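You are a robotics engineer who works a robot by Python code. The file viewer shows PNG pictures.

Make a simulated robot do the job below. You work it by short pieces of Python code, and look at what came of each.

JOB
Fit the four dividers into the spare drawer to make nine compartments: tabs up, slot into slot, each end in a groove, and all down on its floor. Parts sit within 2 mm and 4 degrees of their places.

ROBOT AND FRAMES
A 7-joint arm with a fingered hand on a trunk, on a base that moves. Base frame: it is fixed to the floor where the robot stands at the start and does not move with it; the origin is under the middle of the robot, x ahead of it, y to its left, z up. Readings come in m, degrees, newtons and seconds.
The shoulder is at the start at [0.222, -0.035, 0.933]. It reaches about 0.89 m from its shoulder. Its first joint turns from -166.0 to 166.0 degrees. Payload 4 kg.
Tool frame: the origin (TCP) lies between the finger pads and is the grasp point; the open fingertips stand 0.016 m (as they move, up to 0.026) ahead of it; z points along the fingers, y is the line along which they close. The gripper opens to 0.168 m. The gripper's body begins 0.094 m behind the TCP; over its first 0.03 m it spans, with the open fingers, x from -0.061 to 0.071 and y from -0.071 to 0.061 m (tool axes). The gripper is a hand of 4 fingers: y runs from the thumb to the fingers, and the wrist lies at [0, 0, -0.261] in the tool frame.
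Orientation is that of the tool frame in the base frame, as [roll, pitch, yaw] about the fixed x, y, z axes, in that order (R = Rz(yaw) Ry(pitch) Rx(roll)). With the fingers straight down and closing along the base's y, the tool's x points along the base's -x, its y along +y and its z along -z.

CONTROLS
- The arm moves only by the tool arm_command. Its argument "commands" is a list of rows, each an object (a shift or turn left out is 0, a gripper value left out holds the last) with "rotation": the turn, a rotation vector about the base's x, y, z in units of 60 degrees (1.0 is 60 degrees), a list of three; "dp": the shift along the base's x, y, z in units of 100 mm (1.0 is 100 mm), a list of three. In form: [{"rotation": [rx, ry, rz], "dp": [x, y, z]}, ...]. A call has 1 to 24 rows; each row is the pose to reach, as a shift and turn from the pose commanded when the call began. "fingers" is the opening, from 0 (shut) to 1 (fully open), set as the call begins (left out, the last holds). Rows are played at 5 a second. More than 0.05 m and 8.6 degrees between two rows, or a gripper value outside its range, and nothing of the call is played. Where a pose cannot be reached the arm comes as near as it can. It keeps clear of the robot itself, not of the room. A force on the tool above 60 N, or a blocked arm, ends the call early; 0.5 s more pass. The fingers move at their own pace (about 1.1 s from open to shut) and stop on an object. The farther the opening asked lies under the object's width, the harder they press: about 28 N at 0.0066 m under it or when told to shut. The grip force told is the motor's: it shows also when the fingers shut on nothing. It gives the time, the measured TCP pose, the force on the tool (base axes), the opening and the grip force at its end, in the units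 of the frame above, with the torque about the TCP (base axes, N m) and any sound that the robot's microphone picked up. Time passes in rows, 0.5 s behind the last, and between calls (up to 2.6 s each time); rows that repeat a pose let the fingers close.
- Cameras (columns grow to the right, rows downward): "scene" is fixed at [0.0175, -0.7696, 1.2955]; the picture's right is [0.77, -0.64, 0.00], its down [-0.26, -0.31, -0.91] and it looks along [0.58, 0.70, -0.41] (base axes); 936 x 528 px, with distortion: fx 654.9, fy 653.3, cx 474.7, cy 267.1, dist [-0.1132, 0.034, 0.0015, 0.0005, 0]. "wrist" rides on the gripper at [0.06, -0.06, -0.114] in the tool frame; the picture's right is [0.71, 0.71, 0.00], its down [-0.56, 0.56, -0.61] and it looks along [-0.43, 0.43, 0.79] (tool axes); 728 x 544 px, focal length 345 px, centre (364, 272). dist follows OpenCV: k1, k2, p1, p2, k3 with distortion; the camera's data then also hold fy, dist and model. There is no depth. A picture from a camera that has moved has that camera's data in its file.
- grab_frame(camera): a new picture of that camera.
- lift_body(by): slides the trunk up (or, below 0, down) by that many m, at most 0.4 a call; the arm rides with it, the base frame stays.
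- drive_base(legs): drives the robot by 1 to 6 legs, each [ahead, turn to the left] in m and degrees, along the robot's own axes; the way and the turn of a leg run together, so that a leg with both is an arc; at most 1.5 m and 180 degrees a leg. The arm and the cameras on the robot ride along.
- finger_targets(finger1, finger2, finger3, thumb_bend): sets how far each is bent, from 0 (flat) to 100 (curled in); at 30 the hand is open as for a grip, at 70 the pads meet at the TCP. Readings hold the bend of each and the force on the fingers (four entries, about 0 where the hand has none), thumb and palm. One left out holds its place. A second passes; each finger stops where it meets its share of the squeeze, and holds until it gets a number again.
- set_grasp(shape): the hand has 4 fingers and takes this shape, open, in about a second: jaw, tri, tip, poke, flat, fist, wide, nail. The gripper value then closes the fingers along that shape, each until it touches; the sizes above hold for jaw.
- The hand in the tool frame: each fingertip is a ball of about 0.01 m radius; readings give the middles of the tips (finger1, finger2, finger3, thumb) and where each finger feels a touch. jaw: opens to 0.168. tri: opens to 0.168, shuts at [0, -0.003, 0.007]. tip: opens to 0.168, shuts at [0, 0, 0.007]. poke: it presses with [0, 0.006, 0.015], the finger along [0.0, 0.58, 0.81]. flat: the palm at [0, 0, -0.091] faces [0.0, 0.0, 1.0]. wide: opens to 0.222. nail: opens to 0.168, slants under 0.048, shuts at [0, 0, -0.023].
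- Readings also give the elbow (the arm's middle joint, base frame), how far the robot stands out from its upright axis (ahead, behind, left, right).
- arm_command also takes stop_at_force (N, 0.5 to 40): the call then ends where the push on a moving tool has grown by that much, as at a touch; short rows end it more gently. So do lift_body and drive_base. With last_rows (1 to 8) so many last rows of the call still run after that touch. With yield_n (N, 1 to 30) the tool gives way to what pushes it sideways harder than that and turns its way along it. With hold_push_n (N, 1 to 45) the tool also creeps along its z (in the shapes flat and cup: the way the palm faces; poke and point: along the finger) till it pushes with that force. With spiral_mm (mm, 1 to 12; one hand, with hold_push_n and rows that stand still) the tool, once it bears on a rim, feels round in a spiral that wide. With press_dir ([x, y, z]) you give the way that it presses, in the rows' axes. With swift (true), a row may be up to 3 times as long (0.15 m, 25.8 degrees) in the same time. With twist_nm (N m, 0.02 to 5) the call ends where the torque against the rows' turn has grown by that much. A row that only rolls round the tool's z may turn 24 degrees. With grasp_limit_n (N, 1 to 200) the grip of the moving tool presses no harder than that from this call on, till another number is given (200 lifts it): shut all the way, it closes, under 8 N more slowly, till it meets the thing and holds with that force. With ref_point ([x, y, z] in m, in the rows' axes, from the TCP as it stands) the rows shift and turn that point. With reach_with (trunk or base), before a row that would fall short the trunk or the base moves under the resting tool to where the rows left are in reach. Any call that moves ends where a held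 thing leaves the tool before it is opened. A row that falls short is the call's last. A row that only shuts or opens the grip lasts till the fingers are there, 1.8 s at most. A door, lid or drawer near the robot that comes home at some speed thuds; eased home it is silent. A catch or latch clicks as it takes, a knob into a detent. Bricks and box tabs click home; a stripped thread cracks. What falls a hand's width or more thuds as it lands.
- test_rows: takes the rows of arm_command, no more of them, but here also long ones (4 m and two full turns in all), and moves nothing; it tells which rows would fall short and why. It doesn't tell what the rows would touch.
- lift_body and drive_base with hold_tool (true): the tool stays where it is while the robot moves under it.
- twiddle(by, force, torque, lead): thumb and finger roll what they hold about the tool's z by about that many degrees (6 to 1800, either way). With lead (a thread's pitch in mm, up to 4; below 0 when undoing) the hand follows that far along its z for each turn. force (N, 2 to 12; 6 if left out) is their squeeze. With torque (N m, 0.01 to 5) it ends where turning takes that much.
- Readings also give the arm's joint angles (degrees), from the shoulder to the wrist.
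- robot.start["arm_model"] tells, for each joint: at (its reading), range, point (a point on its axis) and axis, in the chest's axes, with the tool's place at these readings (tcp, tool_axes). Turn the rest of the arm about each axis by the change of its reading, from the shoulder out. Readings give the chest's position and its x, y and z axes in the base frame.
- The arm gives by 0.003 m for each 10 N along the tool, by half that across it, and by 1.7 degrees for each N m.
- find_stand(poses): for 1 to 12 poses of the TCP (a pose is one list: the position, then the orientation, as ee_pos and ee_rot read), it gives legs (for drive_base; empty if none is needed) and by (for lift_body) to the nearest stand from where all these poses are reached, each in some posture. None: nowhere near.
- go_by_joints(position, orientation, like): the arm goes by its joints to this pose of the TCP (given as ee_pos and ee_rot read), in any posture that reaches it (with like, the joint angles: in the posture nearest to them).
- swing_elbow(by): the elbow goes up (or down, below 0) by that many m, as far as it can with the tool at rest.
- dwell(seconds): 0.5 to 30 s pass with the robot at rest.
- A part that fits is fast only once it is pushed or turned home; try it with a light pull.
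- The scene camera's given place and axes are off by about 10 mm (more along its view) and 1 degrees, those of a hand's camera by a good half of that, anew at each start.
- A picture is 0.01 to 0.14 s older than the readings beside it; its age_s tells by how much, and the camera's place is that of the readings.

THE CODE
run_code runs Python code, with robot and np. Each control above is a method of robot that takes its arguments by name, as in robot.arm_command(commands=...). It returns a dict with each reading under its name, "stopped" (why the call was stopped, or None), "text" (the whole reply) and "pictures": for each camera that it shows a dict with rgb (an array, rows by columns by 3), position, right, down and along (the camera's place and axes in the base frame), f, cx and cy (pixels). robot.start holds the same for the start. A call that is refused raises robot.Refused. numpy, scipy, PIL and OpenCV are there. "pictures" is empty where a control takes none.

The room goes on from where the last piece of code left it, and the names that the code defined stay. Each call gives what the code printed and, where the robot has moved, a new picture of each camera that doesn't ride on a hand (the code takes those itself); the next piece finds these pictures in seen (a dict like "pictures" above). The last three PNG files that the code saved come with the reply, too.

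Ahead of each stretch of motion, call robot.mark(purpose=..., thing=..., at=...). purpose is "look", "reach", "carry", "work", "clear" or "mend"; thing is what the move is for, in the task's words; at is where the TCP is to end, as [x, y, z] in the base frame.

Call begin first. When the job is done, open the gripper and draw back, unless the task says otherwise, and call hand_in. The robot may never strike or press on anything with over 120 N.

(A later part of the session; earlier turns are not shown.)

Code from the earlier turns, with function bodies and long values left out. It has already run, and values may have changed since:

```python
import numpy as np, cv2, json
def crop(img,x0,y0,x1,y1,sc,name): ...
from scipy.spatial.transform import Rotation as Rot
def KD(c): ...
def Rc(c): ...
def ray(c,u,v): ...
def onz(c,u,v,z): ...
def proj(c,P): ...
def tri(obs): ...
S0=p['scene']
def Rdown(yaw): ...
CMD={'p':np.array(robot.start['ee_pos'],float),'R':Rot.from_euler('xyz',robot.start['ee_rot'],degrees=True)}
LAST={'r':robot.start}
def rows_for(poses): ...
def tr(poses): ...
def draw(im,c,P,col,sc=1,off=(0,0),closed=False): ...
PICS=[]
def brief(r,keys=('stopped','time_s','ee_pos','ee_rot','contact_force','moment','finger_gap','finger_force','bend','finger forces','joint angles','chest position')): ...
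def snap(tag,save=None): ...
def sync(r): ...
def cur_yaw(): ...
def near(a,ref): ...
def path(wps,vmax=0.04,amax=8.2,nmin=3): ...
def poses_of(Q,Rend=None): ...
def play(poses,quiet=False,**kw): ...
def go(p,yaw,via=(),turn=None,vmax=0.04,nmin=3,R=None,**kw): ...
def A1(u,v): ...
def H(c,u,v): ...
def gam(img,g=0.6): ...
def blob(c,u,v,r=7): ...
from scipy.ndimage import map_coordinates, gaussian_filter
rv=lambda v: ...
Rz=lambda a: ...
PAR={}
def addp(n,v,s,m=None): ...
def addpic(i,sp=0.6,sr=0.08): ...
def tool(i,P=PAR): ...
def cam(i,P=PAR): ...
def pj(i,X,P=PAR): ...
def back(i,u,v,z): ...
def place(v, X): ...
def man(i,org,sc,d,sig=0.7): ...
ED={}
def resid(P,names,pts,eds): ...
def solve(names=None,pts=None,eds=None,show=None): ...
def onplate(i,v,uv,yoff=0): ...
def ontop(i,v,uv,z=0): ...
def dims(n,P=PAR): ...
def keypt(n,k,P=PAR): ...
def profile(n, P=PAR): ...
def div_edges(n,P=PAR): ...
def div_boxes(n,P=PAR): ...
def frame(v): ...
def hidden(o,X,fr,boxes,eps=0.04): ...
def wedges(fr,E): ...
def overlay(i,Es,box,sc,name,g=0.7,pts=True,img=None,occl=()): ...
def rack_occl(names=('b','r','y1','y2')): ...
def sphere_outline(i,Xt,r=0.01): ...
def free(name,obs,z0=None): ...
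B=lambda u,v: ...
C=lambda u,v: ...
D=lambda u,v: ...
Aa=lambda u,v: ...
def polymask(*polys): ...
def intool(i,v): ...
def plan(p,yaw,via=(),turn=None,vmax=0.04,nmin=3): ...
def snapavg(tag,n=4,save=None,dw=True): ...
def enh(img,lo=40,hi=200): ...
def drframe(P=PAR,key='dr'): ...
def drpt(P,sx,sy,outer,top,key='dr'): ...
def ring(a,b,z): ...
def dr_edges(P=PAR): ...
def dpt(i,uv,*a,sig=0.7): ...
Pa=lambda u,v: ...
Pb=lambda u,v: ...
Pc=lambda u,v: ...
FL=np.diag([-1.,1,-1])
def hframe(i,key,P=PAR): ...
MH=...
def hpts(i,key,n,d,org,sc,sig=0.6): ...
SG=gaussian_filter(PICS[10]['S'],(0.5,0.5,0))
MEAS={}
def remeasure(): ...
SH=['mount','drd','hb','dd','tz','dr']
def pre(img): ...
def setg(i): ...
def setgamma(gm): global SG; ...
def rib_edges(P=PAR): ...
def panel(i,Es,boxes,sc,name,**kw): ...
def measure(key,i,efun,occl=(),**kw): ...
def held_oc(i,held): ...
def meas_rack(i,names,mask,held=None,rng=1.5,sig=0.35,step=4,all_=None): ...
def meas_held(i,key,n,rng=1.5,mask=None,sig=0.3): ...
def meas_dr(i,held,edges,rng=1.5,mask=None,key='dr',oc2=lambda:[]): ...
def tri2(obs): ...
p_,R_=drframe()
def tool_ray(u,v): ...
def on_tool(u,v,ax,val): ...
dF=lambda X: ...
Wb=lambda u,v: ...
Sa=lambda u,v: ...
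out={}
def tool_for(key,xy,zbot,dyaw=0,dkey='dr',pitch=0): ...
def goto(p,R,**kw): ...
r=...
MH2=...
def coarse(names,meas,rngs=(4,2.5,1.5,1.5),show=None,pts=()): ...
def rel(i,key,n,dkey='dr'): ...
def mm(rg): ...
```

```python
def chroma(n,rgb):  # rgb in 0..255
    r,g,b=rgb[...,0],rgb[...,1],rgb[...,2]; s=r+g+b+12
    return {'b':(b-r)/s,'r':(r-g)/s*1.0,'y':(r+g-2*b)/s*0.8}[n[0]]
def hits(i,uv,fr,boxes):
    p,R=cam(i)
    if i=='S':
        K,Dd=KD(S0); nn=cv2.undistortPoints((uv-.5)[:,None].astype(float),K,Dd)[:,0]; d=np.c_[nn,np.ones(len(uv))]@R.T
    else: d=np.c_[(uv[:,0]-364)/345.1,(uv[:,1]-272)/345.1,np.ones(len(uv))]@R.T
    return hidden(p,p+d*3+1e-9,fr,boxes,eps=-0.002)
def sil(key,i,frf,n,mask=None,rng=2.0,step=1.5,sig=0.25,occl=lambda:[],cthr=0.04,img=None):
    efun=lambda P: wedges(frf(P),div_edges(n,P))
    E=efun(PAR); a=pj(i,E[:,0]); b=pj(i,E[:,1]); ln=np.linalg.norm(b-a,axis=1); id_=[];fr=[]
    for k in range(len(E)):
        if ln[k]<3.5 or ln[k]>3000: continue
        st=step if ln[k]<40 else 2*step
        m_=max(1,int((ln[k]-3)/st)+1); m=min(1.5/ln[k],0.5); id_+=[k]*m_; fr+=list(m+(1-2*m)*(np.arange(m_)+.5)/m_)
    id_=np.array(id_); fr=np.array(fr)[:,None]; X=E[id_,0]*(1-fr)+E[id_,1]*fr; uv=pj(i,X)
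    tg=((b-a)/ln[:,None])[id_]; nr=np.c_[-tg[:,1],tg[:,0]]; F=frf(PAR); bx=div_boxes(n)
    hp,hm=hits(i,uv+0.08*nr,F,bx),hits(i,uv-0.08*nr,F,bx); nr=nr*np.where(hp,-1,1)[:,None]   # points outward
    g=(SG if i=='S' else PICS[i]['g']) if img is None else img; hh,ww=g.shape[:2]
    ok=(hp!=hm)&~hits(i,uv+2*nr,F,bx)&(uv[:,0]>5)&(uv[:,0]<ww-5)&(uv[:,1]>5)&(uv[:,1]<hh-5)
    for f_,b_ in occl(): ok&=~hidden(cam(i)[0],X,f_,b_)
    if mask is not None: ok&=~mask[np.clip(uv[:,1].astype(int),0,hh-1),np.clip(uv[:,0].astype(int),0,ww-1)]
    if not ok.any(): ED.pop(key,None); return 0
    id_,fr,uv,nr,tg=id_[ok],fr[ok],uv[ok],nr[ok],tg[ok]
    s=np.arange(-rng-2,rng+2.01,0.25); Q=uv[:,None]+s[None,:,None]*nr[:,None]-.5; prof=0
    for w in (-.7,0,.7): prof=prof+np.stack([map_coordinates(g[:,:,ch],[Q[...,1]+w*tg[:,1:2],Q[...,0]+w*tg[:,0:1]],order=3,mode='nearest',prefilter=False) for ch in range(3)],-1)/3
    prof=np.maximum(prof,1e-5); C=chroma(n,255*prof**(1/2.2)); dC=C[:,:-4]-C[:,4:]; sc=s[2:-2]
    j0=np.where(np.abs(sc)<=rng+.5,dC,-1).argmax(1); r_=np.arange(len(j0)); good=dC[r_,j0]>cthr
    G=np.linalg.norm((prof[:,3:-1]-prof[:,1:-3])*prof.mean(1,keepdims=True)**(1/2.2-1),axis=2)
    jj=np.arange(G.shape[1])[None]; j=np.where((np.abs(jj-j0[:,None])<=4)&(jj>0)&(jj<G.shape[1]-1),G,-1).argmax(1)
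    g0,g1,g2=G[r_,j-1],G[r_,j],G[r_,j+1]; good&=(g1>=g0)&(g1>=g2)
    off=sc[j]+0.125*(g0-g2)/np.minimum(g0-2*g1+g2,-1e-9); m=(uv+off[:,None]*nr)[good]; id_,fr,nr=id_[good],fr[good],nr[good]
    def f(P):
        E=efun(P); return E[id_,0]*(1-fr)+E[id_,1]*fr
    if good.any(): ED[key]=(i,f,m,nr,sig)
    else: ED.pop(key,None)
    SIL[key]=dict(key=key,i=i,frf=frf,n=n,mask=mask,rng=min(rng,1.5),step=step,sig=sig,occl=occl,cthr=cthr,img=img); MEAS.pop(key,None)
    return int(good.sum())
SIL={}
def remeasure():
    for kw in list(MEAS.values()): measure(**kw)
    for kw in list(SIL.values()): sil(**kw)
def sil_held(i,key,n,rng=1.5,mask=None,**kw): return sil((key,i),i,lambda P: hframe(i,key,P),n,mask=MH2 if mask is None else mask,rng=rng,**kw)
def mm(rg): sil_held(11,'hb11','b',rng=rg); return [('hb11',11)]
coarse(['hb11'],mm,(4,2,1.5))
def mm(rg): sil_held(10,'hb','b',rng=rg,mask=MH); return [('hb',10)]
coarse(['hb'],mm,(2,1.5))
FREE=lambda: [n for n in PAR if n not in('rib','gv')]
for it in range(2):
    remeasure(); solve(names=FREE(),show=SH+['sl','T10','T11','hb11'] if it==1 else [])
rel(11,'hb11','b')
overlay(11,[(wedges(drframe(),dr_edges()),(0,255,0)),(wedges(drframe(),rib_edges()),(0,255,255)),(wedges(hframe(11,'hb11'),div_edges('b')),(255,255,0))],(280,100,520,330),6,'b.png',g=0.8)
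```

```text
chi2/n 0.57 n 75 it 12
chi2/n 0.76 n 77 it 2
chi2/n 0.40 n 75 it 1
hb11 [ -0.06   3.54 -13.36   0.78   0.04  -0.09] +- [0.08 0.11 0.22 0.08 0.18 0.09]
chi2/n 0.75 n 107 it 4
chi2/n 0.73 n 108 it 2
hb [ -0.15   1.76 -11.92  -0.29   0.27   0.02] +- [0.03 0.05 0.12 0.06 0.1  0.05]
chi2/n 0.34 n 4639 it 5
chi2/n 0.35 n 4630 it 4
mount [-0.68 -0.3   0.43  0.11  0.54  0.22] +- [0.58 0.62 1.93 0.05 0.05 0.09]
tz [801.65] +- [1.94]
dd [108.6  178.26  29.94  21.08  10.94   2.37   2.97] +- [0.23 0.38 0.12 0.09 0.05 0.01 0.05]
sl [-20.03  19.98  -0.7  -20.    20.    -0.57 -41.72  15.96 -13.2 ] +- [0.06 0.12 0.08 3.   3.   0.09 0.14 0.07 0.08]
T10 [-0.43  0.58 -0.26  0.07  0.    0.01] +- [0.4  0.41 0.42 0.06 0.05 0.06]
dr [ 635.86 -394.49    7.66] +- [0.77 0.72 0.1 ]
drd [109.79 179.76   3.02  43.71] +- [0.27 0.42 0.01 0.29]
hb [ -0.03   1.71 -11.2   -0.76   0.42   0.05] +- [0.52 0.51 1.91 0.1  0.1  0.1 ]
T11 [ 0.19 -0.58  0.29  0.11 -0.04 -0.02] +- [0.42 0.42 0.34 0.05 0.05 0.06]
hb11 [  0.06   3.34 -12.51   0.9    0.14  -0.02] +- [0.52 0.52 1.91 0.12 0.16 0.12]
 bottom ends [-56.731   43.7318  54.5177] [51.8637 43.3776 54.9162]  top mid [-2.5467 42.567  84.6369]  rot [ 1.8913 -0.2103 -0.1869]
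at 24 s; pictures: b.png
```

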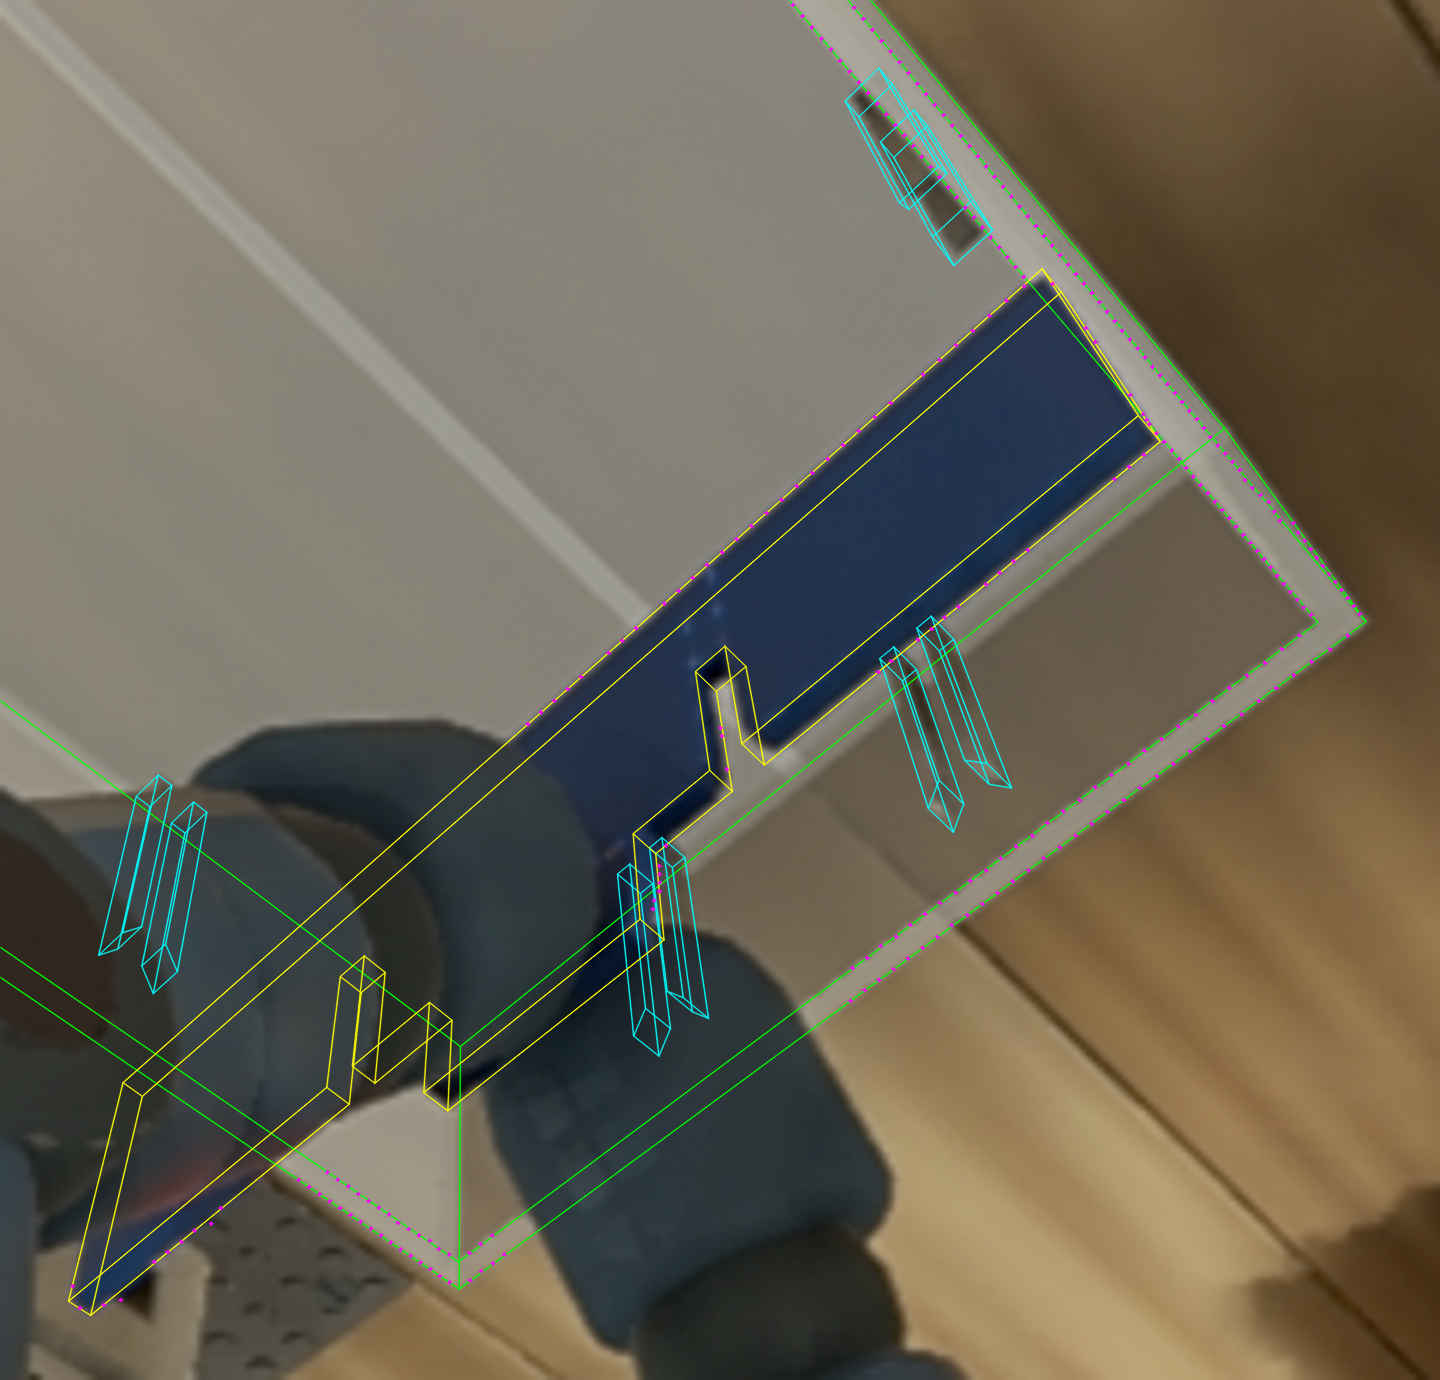

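```python
def corrected(i,key,xy,zbot,dyaw=0,**kw):
    pt,Rt=tool_for(key,xy,zbot,dyaw,**kw); pa,Ra=tool(i); pc,Rc_=PICS[i]['cmd']
    return pt+(pc-pa), Rt*Rot.from_matrix(Ra).inv()*Rc_
def check(tag,prev,n,edges=(0,1,2,3,4,5,6,7),box=(280,100,520,330),sc=6,mask=None,oc2=lambda:[],dkey='dr',dw=True,guess=None,rngs=(3,2,1.5)):
    i=snapavg(tag,dw=dw); setg(i); key=f'h{i}'; mk=MH2 if mask is None else mask
    addp(key,PAR[prev],[1.5,1.5,1.0,1.5,1.5,1.5])
    if guess is not None: PAR[f'T{i}']=guess.copy()
    def m1_(rg): meas_dr(i,(key,n),list(edges),rng=rg,mask=mk,oc2=oc2,key=dkey); return [('dr',i)]
    def m2_(rg): sil_held(i,key,n,rng=rg,mask=mk,occl=oc2); return [(key,i)]
    coarse([key],m2_,rngs); coarse([f'T{i}'],m1_,(2,1.5,1.5)); rel(i,key,n,dkey)
    overlay(i,[(wedges(drframe(PAR,dkey),dr_edges()),(0,255,0)),(wedges(hframe(i,key),div_edges(n)),(255,255,0))],box,sc,'a.png',g=0.8)
    return i,key
pt,Rt=corrected(11,'hb11',(0,41.7),46.5); print(pt-CMD['p'],(Rt*CMD['R'].inv()).as_rotvec(degrees=True))
r=goto(pt,Rt,nmin=4)
i,key=check('V3 blue','hb11','b',guess=PAR['T11'])
```

```text
[ 0.0026 -0.0001 -0.0081] [-1.9025 -0.0408  0.1834]
{'stopped': None, 'time_s': 24.9, 'ee_pos': [0.6323, -0.3555, 0.8909], 'ee_rot': [-179.1, 0.2, -172.1], 'contact_force': [-0.1, -0.1, -0.6], 'moment': [0.03, 0.01, -0.01], 'finger_gap': 0.1117, 'finger_force': 5.9, 'bend': [4.0, 70.0, 5.0, 70.0], 'finger forces': [0.1, 5.7, 0.1, 0.1, 5.7, 0.0], 'joint angles': [69.0, -82.4, 67.7, 21.4, -68.2, 90.7, -50.9], 'chest position': [0.1346, -0.0412, 1.0458]}
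EXTRA ['touch: [-, [0.0005, 0.0032, 0.0074], -, [0.0002, 0.0014, 0.0064]]', "joints allow a turn about the tool's z of: [280.0, -130.0]"]
{'ee_pos': [0.6322, -0.3554, 0.8911], 'ee_rot': [-179.1, 0.2, -172.1], 'mean force': [0.16, -0.13, -0.3], 'bend': [4.0, 70.0, 5.0, 70.0], 'finger forces': [0.0, 5.7, 0.0, 0.1, 5.7, 0.0]}
pic 12 V3 blue
chi2/n 0.38 n 88 it 2
chi2/n 0.53 n 92 it 2
chi2/n 0.54 n 88 it 1
h12 [  0.07   3.42 -12.72   0.87  -0.03  -0.14] +- [0.04 0.08 0.15 0.07 0.11 0.07]
chi2/n 1.17 n 515 it 6
chi2/n 0.85 n 552 it 5
chi2/n 0.63 n 551 it 2
T12 [-0.16 -0.53 -0.75  0.1   0.03 -0.04] +- [0.03 0.06 0.03 0.03 0.03 0.02]
 bottom ends [-53.2617  41.7326  46.1323] [55.3333 41.7822 46.6084]  top mid [ 0.9046 41.7181 76.3065]  rot [ 0.0752 -0.2512  0.0261]
at 25 s; pictures: scene, a.png
```

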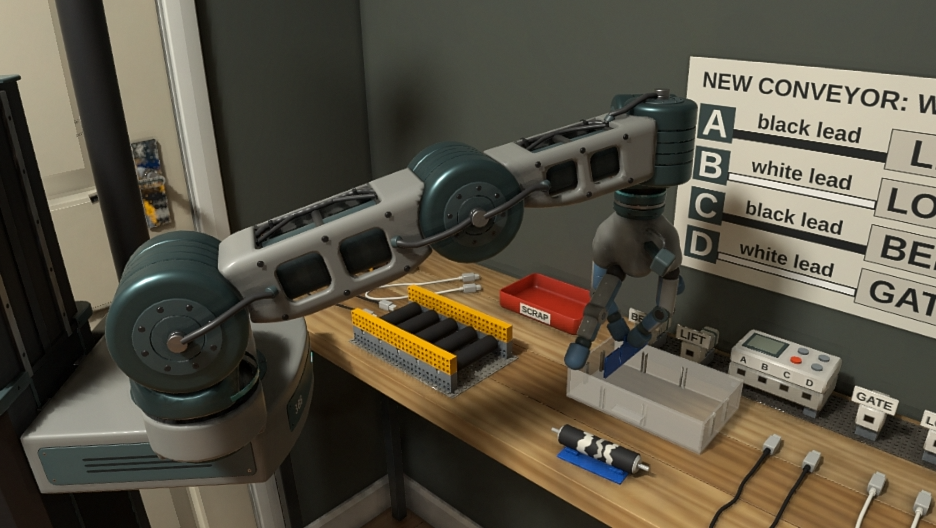

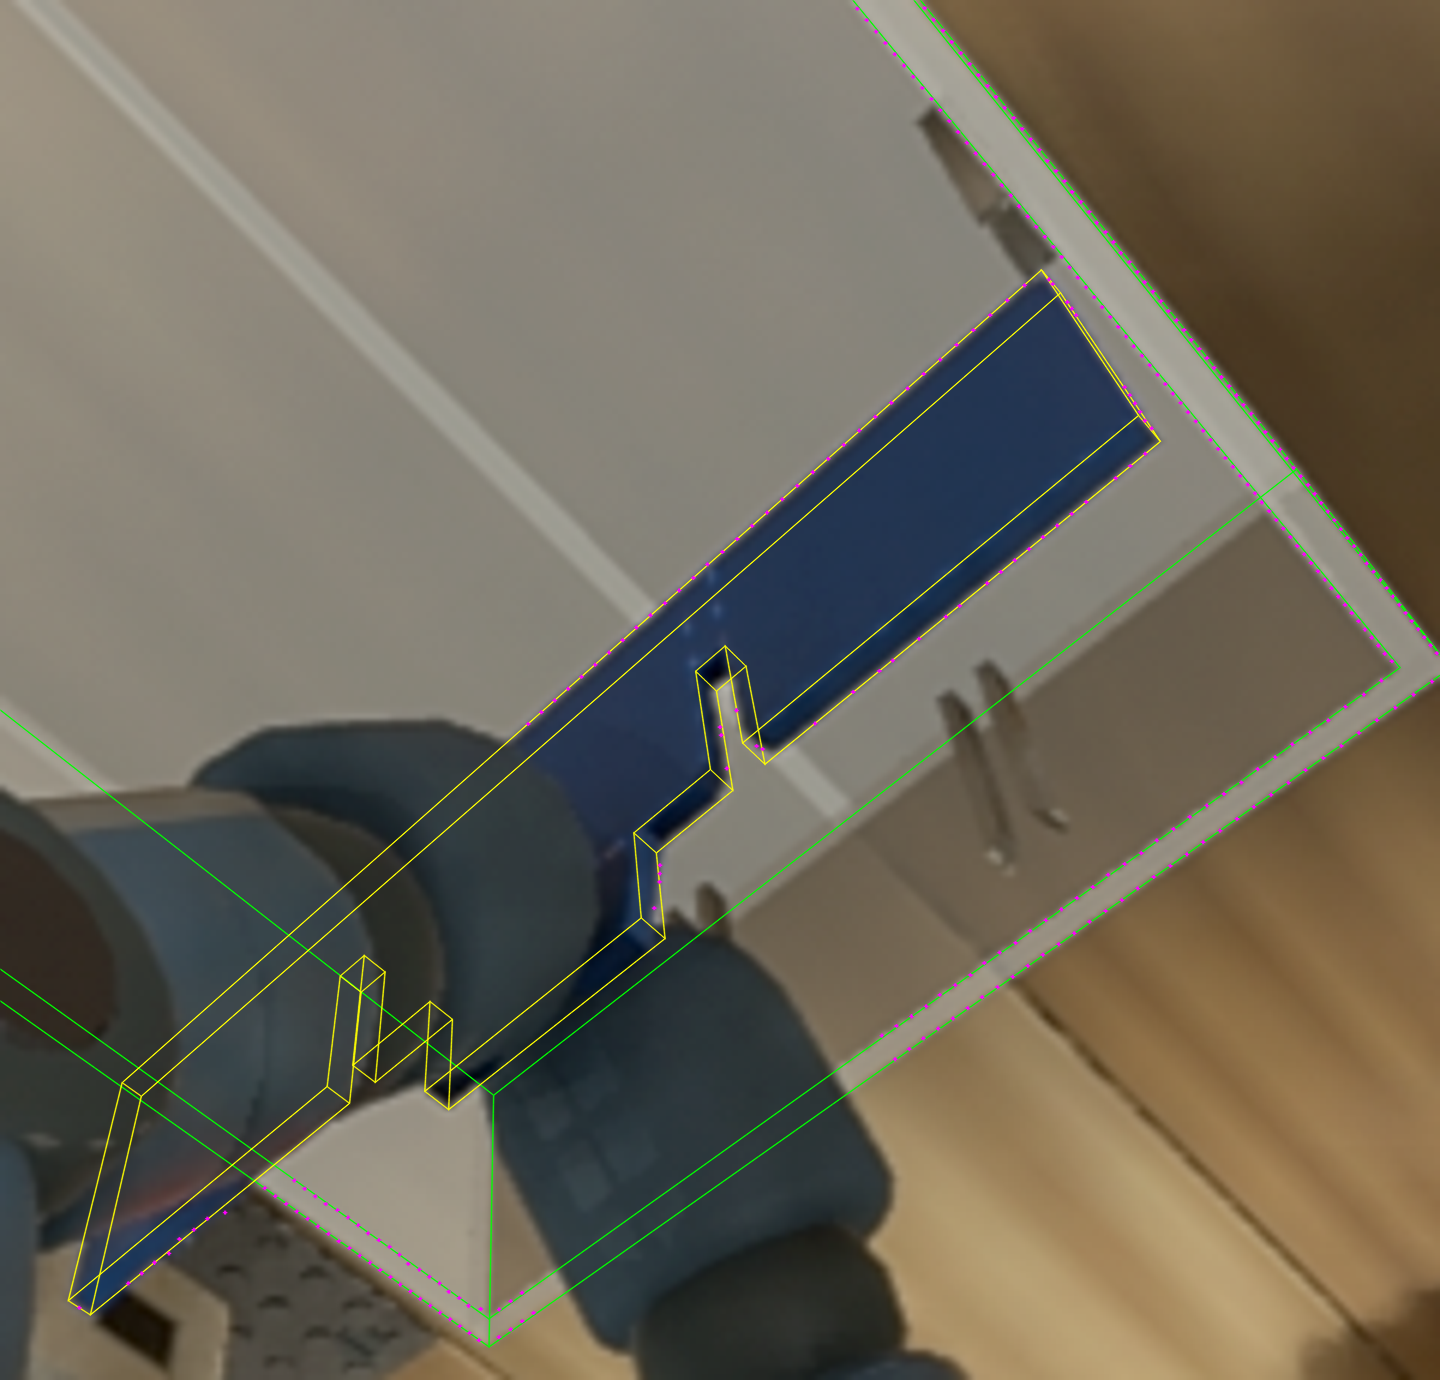

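```python
pt,Rt=corrected(12,'h12',(0,41.7),44.6); print(pt-CMD['p'],(Rt*CMD['R'].inv()).as_rotvec(degrees=True))
pt=CMD['p']+R_@np.array([-1.0,0,-1.8])/1000
r=play([(CMD['p']+(pt-CMD['p'])*f,CMD['R']) for f in (0.5,1)])
i,key=check('V4 blue','h12','b',guess=PAR['T12'],edges=(0,1,2,4,5,6,7))
```

```text
[-0.0008 -0.0001 -0.0018] [-0.1081  0.2389 -0.0263]
{'stopped': None, 'time_s': 26.1, 'ee_pos': [0.6309, -0.3568, 0.8891], 'ee_rot': [-179.1, 0.2, -172.1], 'contact_force': [0.3, 0.4, 0.1], 'moment': [0.02, 0.04, 0.01], 'finger_gap': 0.1118, 'finger_force': 5.8, 'bend': [4.0, 70.0, 5.0, 70.0], 'finger forces': [0.1, 5.7, 0.1, 0.0, 5.7, 0.1], 'joint angles': [69.3, -82.6, 68.0, 21.1, -68.3, 90.7, -50.9], 'chest position': [0.1344, -0.0412, 1.0458]}
EXTRA ['touch: [-, [0.001, 0.0032, 0.0063], -, [0.0, 0.0014, 0.0072]]', "joints allow a turn about the tool's z of: [280.0, -130.0]"]
{'ee_pos': [0.631, -0.3568, 0.8892], 'ee_rot': [-179.1, 0.2, -172.1], 'mean force': [0.19, 0.05, -0.22], 'bend': [4.0, 70.0, 5.0, 70.0], 'finger forces': [0.0, 5.6, 0.0, 0.0, 5.7, 0.1]}
pic 13 V4 blue
chi2/n 0.30 n 82 it 2
chi2/n 0.49 n 85 it 1
chi2/n 0.42 n 87 it 2
h13 [  0.01   3.48 -12.78   0.83  -0.13  -0.16] +- [0.04 0.07 0.14 0.07 0.12 0.07]
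chi2/n 0.65 n 447 it 3
chi2/n 0.09 n 445 it 1
chi2/n 0.07 n 444 it 0
T13 [-0.06 -0.29 -0.14  0.09 -0.06 -0.03] +- [0.03 0.06 0.03 0.03 0.03 0.02]
 bottom ends [-54.0969  41.1169  44.1712] [54.4962 41.1713 44.9741]  top mid [-0.0217 41.1427 74.5083]  rot [ 0.0025 -0.4236  0.0287]
at 27 s; pictures: scene, a.png
```

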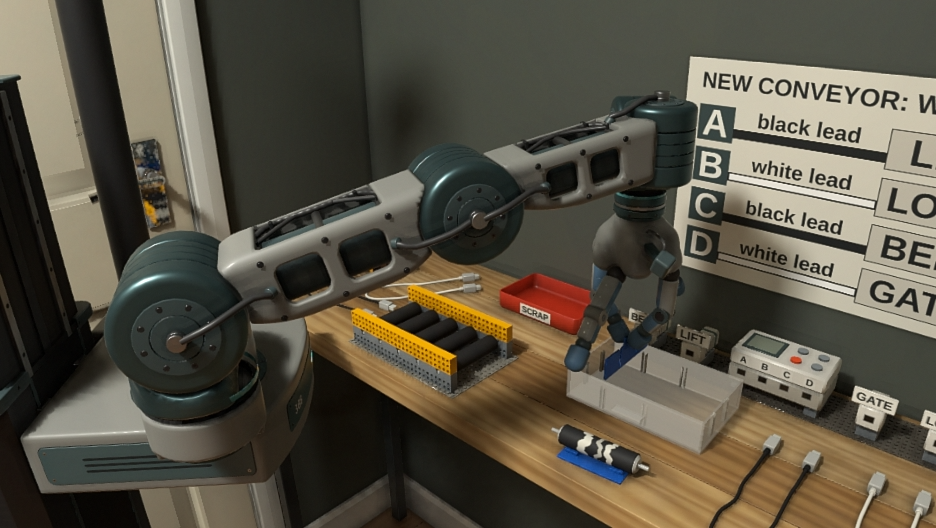

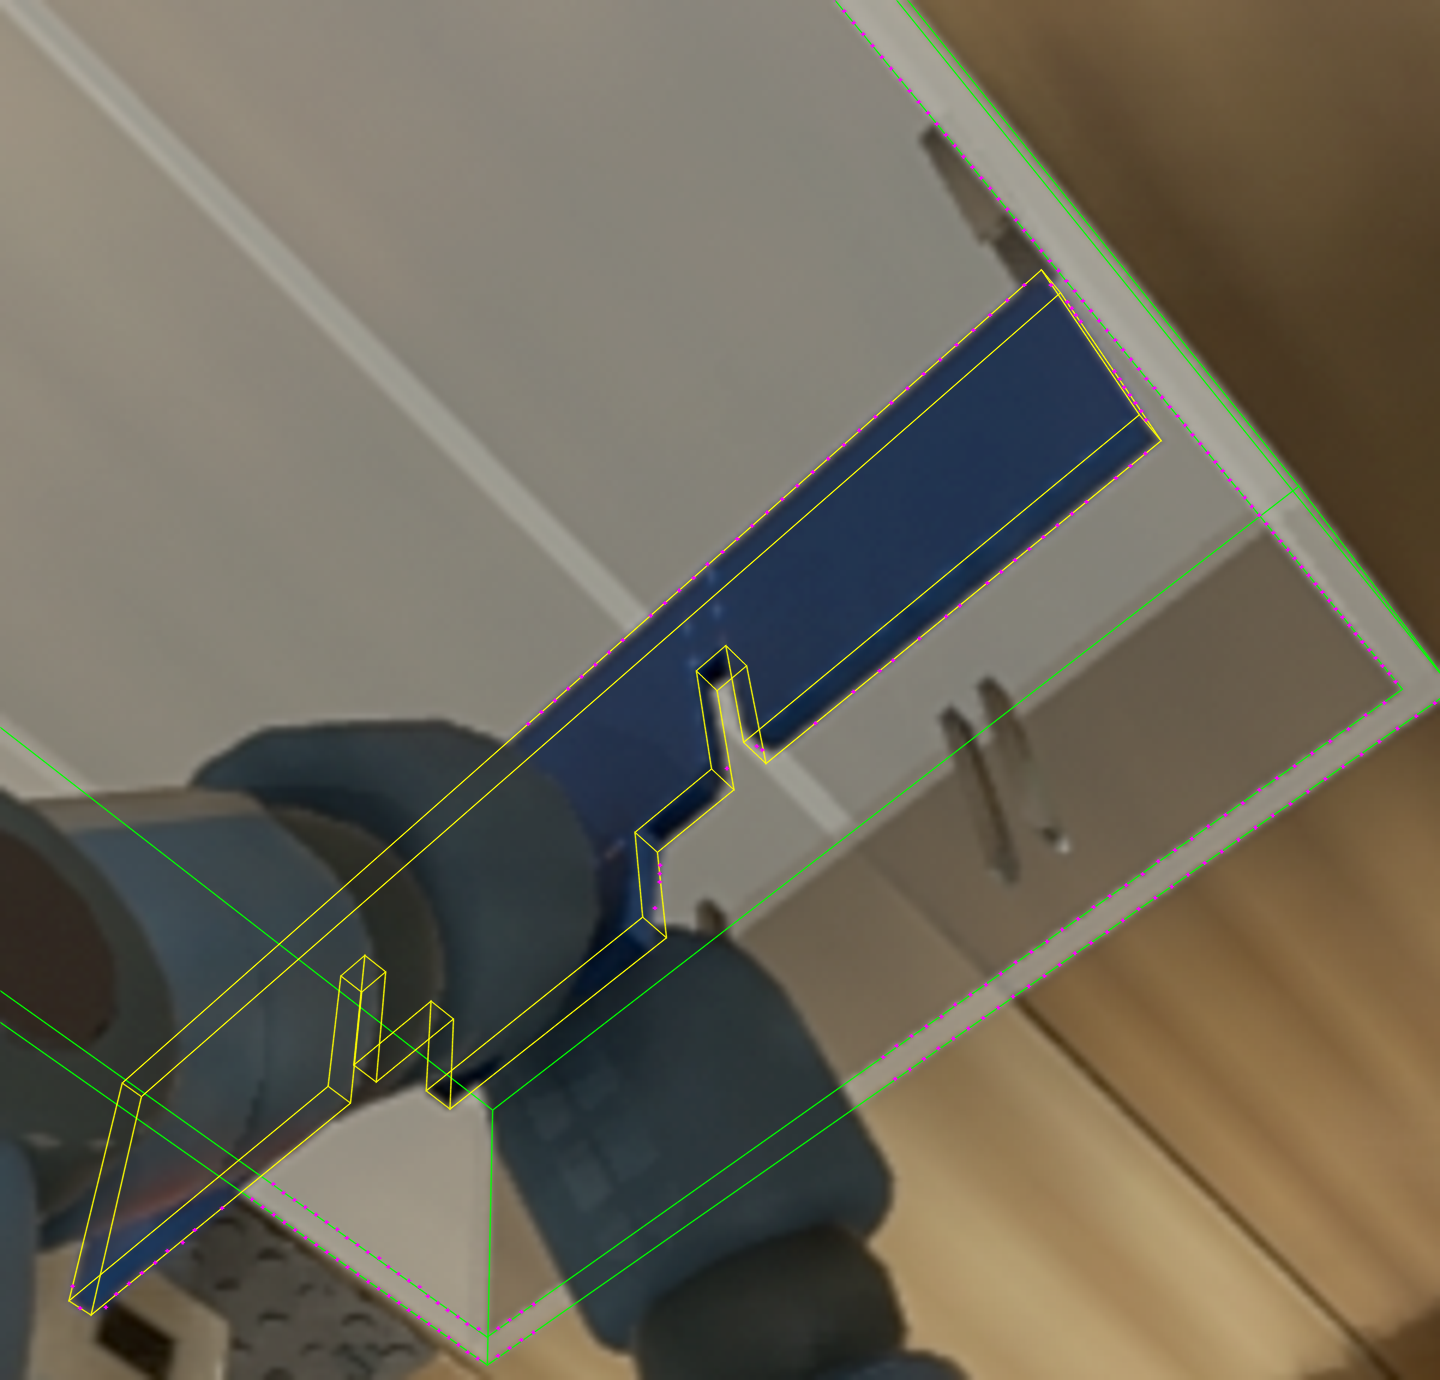

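```python
def slide(d,n=None,**kw):
    """shift by d (mm, drawer axes) in even rows"""
    d=np.array(d,float); n=n or max(2,int(np.ceil(np.linalg.norm(d)/4))); p0=CMD['p'].copy(); Rr=CMD['R']
    return play([(p0+drframe()[1]@d/1000*(k+1)/n,Rr) for k in range(n)],**kw)
r=slide((-0.15,0.45,-18),n=6,stop_at_force=3)
i,key=check('V5 blue','h13','b',guess=PAR['T13'],edges=(0,1,2,4,5,6,7))
```

```text
{'stopped': None, 'time_s': 28.3, 'ee_pos': [0.6319, -0.3567, 0.8722], 'ee_rot': [-179.1, 0.2, -172.1], 'contact_force': [-0.2, -0.2, -0.7], 'moment': [-0.03, 0.01, -0.04], 'finger_gap': 0.1118, 'finger_force': 5.6, 'bend': [4.0, 70.0, 5.0, 70.0], 'finger forces': [0.0, 5.7, 0.0, 0.0, 5.6, 0.0], 'joint angles': [70.2, -83.6, 71.8, 17.3, -69.0, 90.7, -50.2], 'chest position': [0.1346, -0.0411, 1.0458]}
EXTRA ['touch: [-, [0.0004, 0.0027, 0.0067], -, [-0.0004, 0.0006, 0.0068]]', "joints allow a turn about the tool's z of: [280.0, -130.0]"]
{'ee_pos': [0.6316, -0.3567, 0.8723], 'ee_rot': [-179.1, 0.2, -172.1], 'mean force': [0.36, -0.02, -0.35], 'bend': [4.0, 70.0, 5.0, 70.0], 'finger forces': [0.0, 5.7, 0.1, 0.1, 5.7, 0.0]}
pic 14 V5 blue
chi2/n 0.65 n 63 it 2
chi2/n 0.44 n 69 it 3
chi2/n 0.60 n 74 it 2
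h14 [ -0.01   3.43 -12.73   0.8   -0.53  -0.5 ] +- [0.05 0.09 0.18 0.08 0.17 0.1 ]
chi2/n 0.44 n 469 it 3
chi2/n 0.28 n 491 it 1
chi2/n 0.29 n 490 it 1
T14 [-0.09  0.09 -0.5   0.08 -0.1  -0.  ] +- [0.02 0.04 0.03 0.03 0.03 0.02]
 bottom ends [-53.6621  42.0376  26.9308] [54.9201 41.4355 28.5595]  top mid [ 0.1801 41.7411 57.6782]  rot [-0.0039 -0.8593 -0.3177]
at 29 s; pictures: scene, a.png
```

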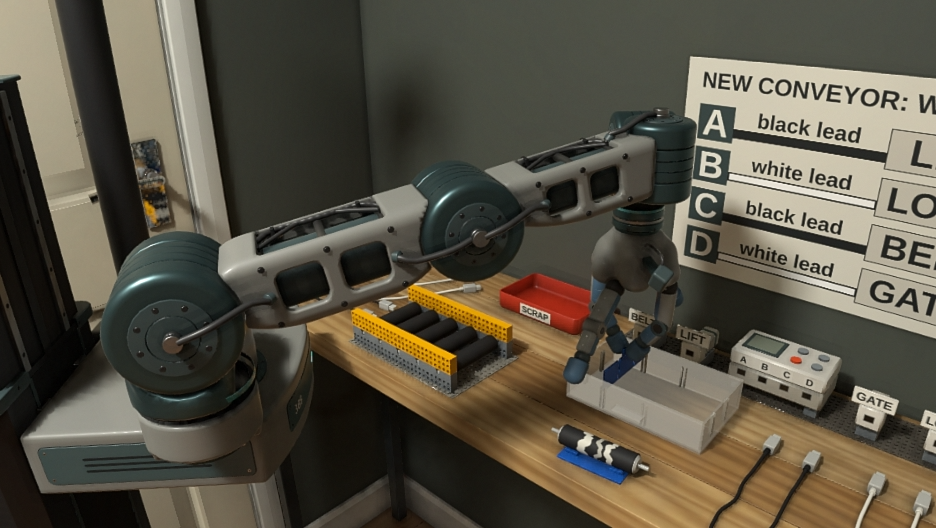

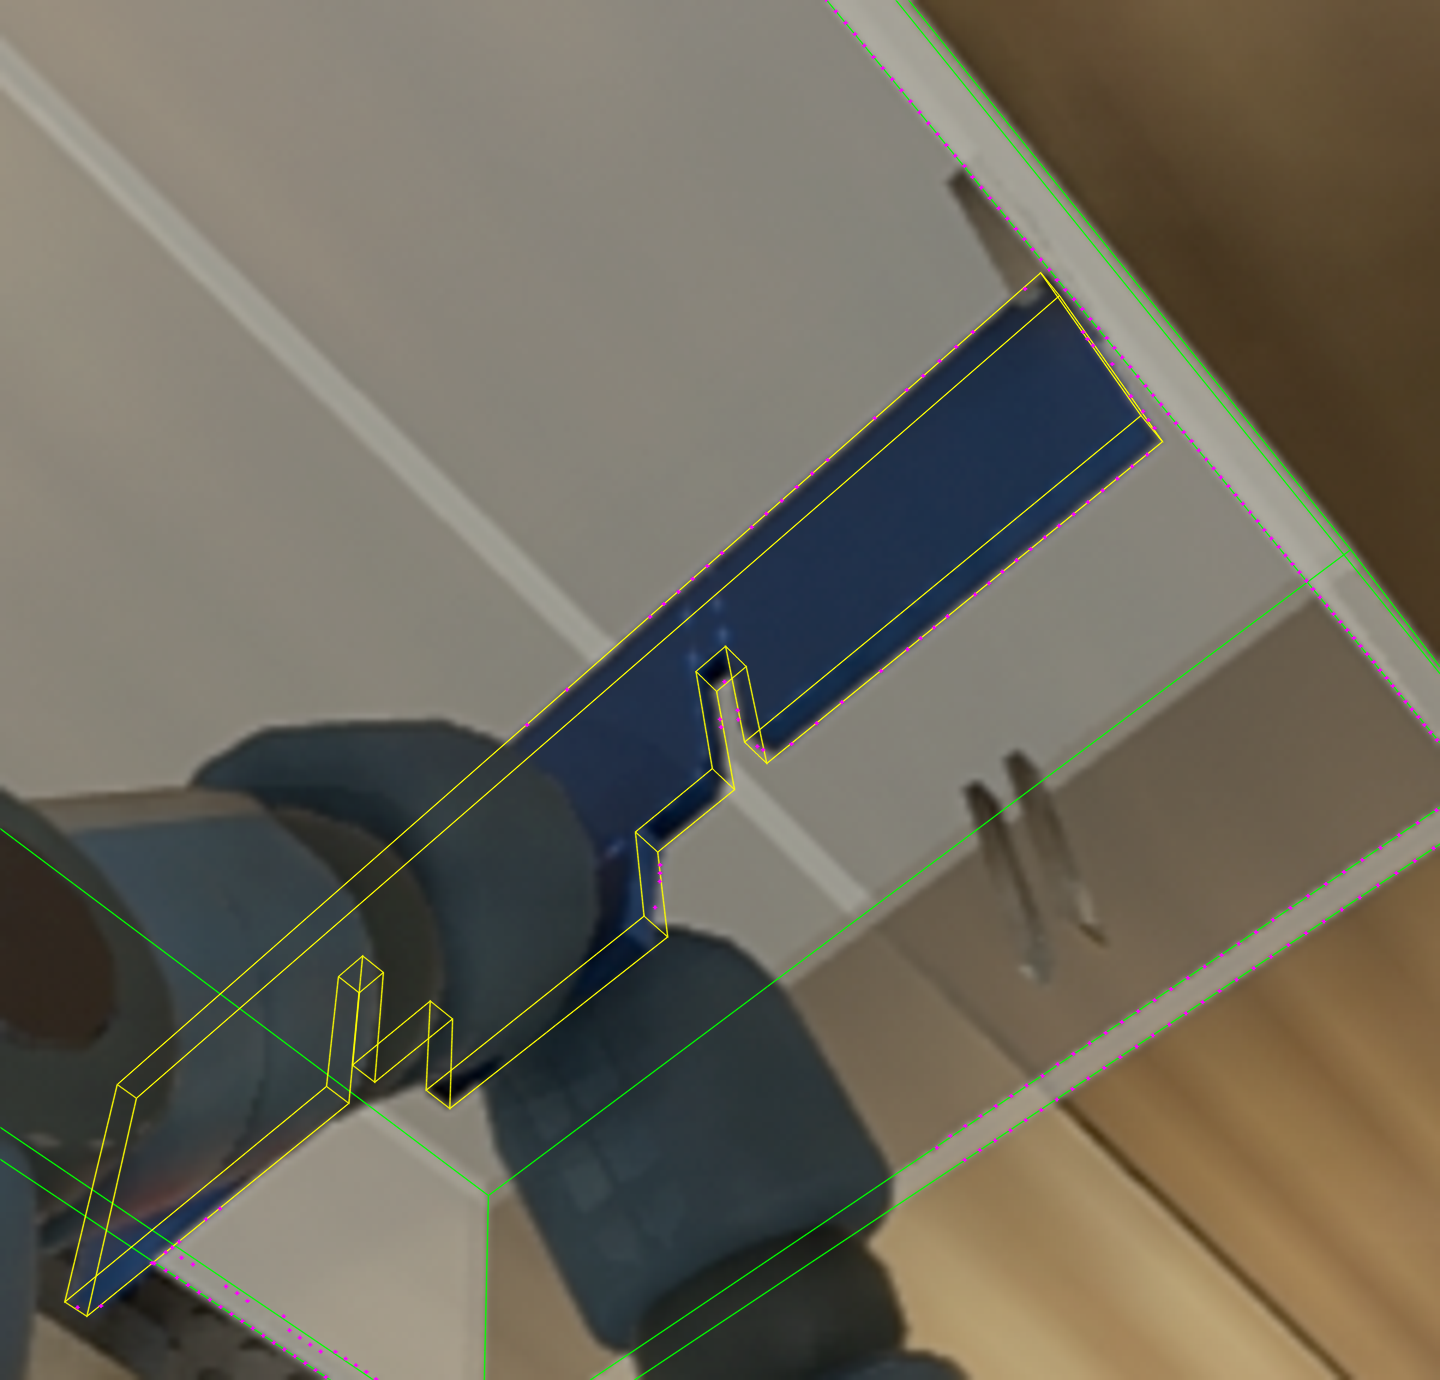

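```python
def sc_over(i,key,n,box=(560,260,720,420),sc=8,name='a.png',extra=(),g=0.75):
    Es=([(wedges(hframe(i,key),div_edges(n)),(255,255,0))] if key else [])+list(extra)
    overlay('S',Es,box,sc,name,g=g,img=np.round(PICS[i]['S']).astype(np.uint8),pts=False)
sc_over(14,None,'b')
print(tr([(CMD['p']+[0,0,-0.028],CMD['R'])]))
```

```text
every row is in reach
fingertips at the last pose, as now bent (base frame): [[0.508, -0.372, 0.857], [0.63, -0.346, 0.836], [0.754, -0.338, 0.858], [0.633, -0.361, 0.837]]
at 29 s; pictures: scene, a.png
```

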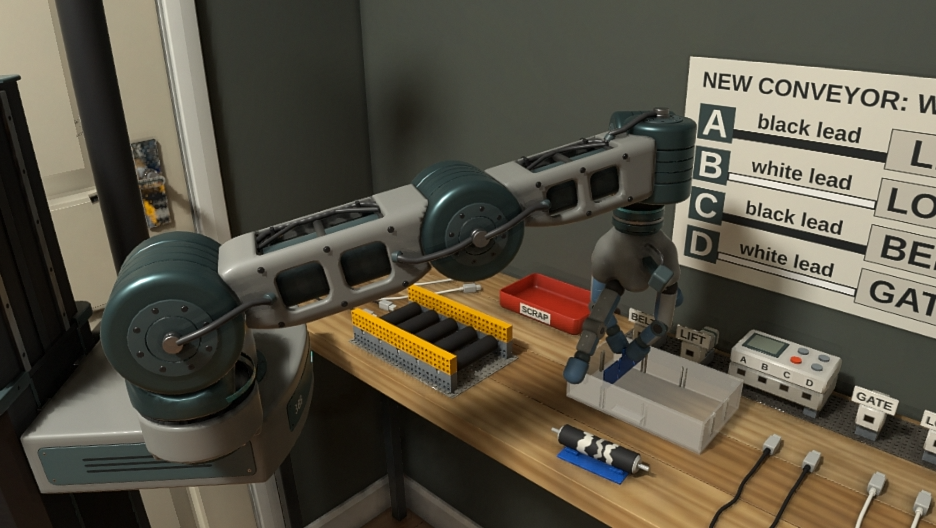

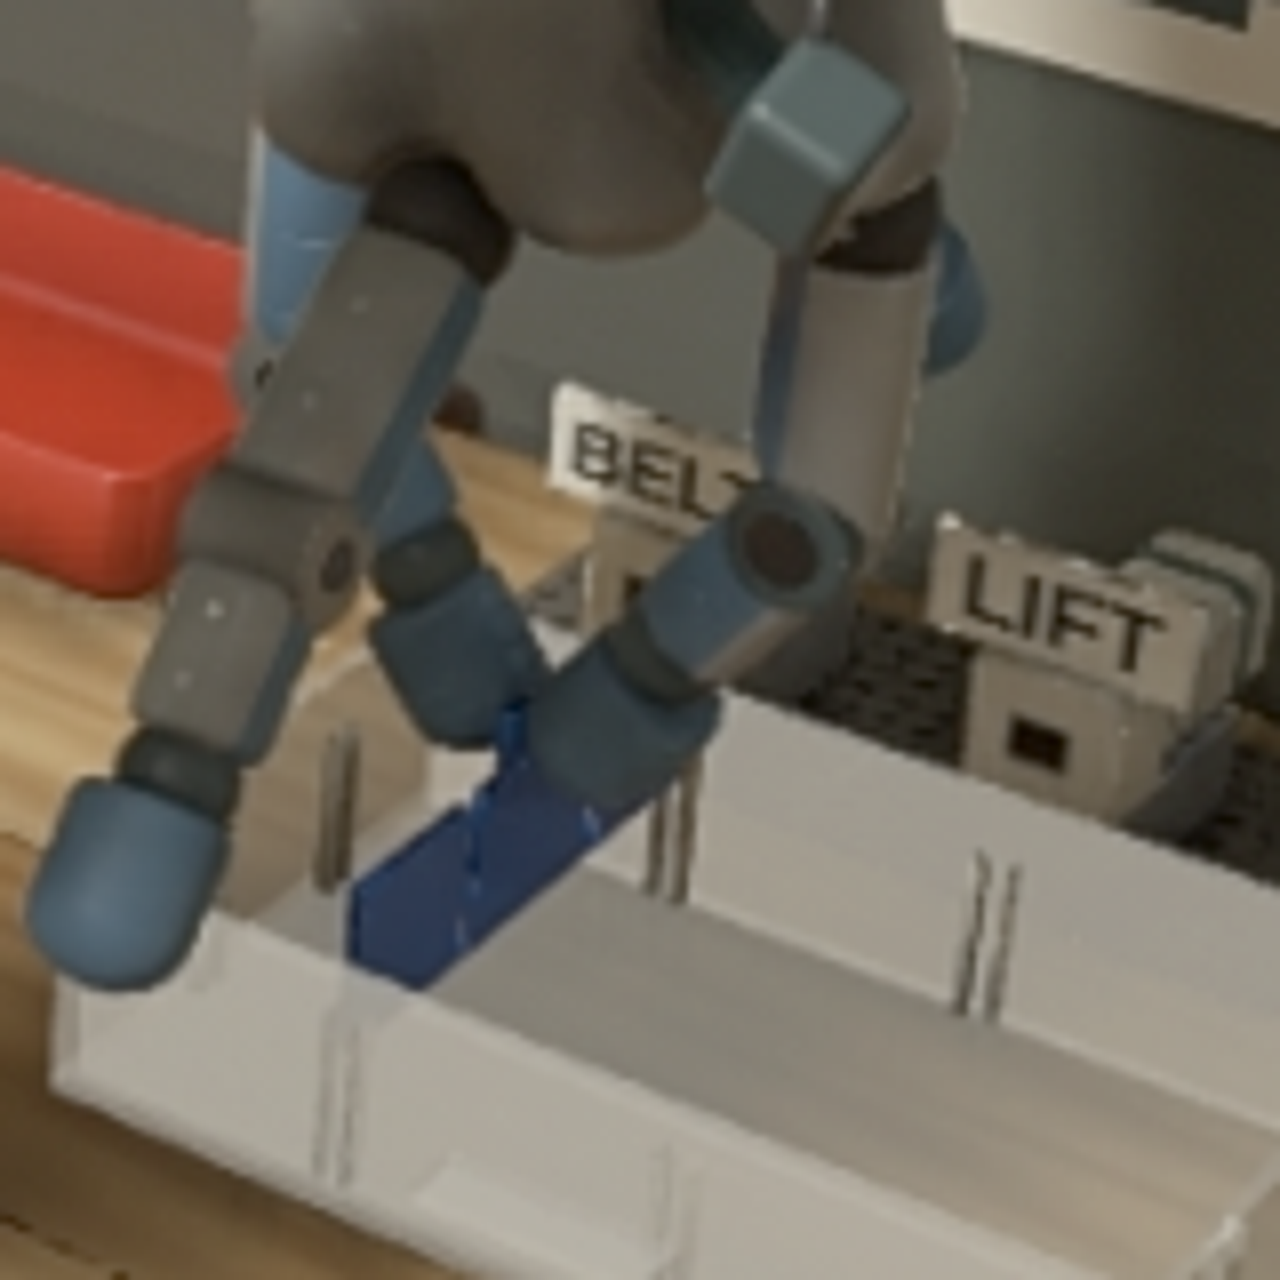

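```python
def down(zs,dx=0,dy=0,**kw):
    p0=CMD['p'].copy(); Rr=CMD['R']; zs=np.array(zs,float)
    return play([(p0+drframe()[1]@np.array([dx*min(1,z/zs[1]),dy*min(1,z/zs[1]),-z])/1000,Rr) for z in zs],**kw)
r=down([4,8,12,16,19,21,22.5,24,25,26],dx=-0.3,stop_at_force=2.5)
i,key=check('blue seated','h14','b',guess=PAR['T14'],edges=(0,1,2,4,5,6,7))
sc_over(i,None,'b',name='b.png')
```

```text
STOP stopped in row 10: the force on the tool changed by as much as was asked; the commanded pose now lies on the row's line, as far along as the tool got
{'stopped': "stopped in row 10: the force on the tool changed by as much as was asked; the commanded pose now lies on the row's line, as far along as the tool got", 'time_s': 31.5, 'ee_pos': [0.63, -0.3558, 0.8465], 'ee_rot': [-179.1, 0.2, -172.1], 'contact_force': [-0.1, 1.1, -0.4], 'moment': [-0.03, -0.02, 0.02], 'finger_gap': 0.112, 'finger_force': 1.9, 'bend': [4.0, 71.0, 5.0, 67.0], 'finger forces': [0.0, 1.3, 0.1, 0.0, 1.0, 0.0], 'joint angles': [71.4, -84.9, 77.3, 11.9, -69.8, 90.7, -49.3], 'chest position': [0.1346, -0.0411, 1.0458]}
EXTRA ['touch: [-, [0.0004, -0.0023, 0.0049], -, [0.0002, -0.0042, 0.0054]]', "joints allow a turn about the tool's z of: [280.0, -130.0]", "stopped in row 10: the force on the tool changed by as much as was asked; the commanded pose now lies on the row's line, as far along as the tool got"]
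{'ee_pos': [0.6299, -0.3563, 0.8469], 'ee_rot': [-179.1, 0.2, -172.1], 'mean force': [0.11, -0.2, -0.11], 'bend': [4.0, 71.0, 5.0, 70.0], 'finger forces': [0.0, 3.1, 0.1, 0.1, 3.3, 0.1]}
pic 15 blue seated
chi2/n 0.30 n 35 it 8
chi2/n 1.65 n 13 it 4
chi2/n 0.38 n 22 it 5
h15 [  0.58   2.14 -13.86  -0.02  -1.13  -1.68] +- [0.07 0.17 0.39 1.12 0.78 0.48]
chi2/n 1.67 n 395 it 12
chi2/n 0.48 n 357 it 3
chi2/n 0.67 n 367 it 4
T15 [ 0.52 -0.81 -0.18  0.09  0.11 -0.04] +- [0.01 0.1  0.07 0.02 0.05 0.01]
 bottom ends [-53.5424  41.0793   0.4572] [54.9857 38.1504  2.9393]  top mid [ 0.049  40.0501 31.624 ]  rot [-0.7979 -1.3097 -1.5459]
at 32 s; pictures: scene, a.png, b.png
```

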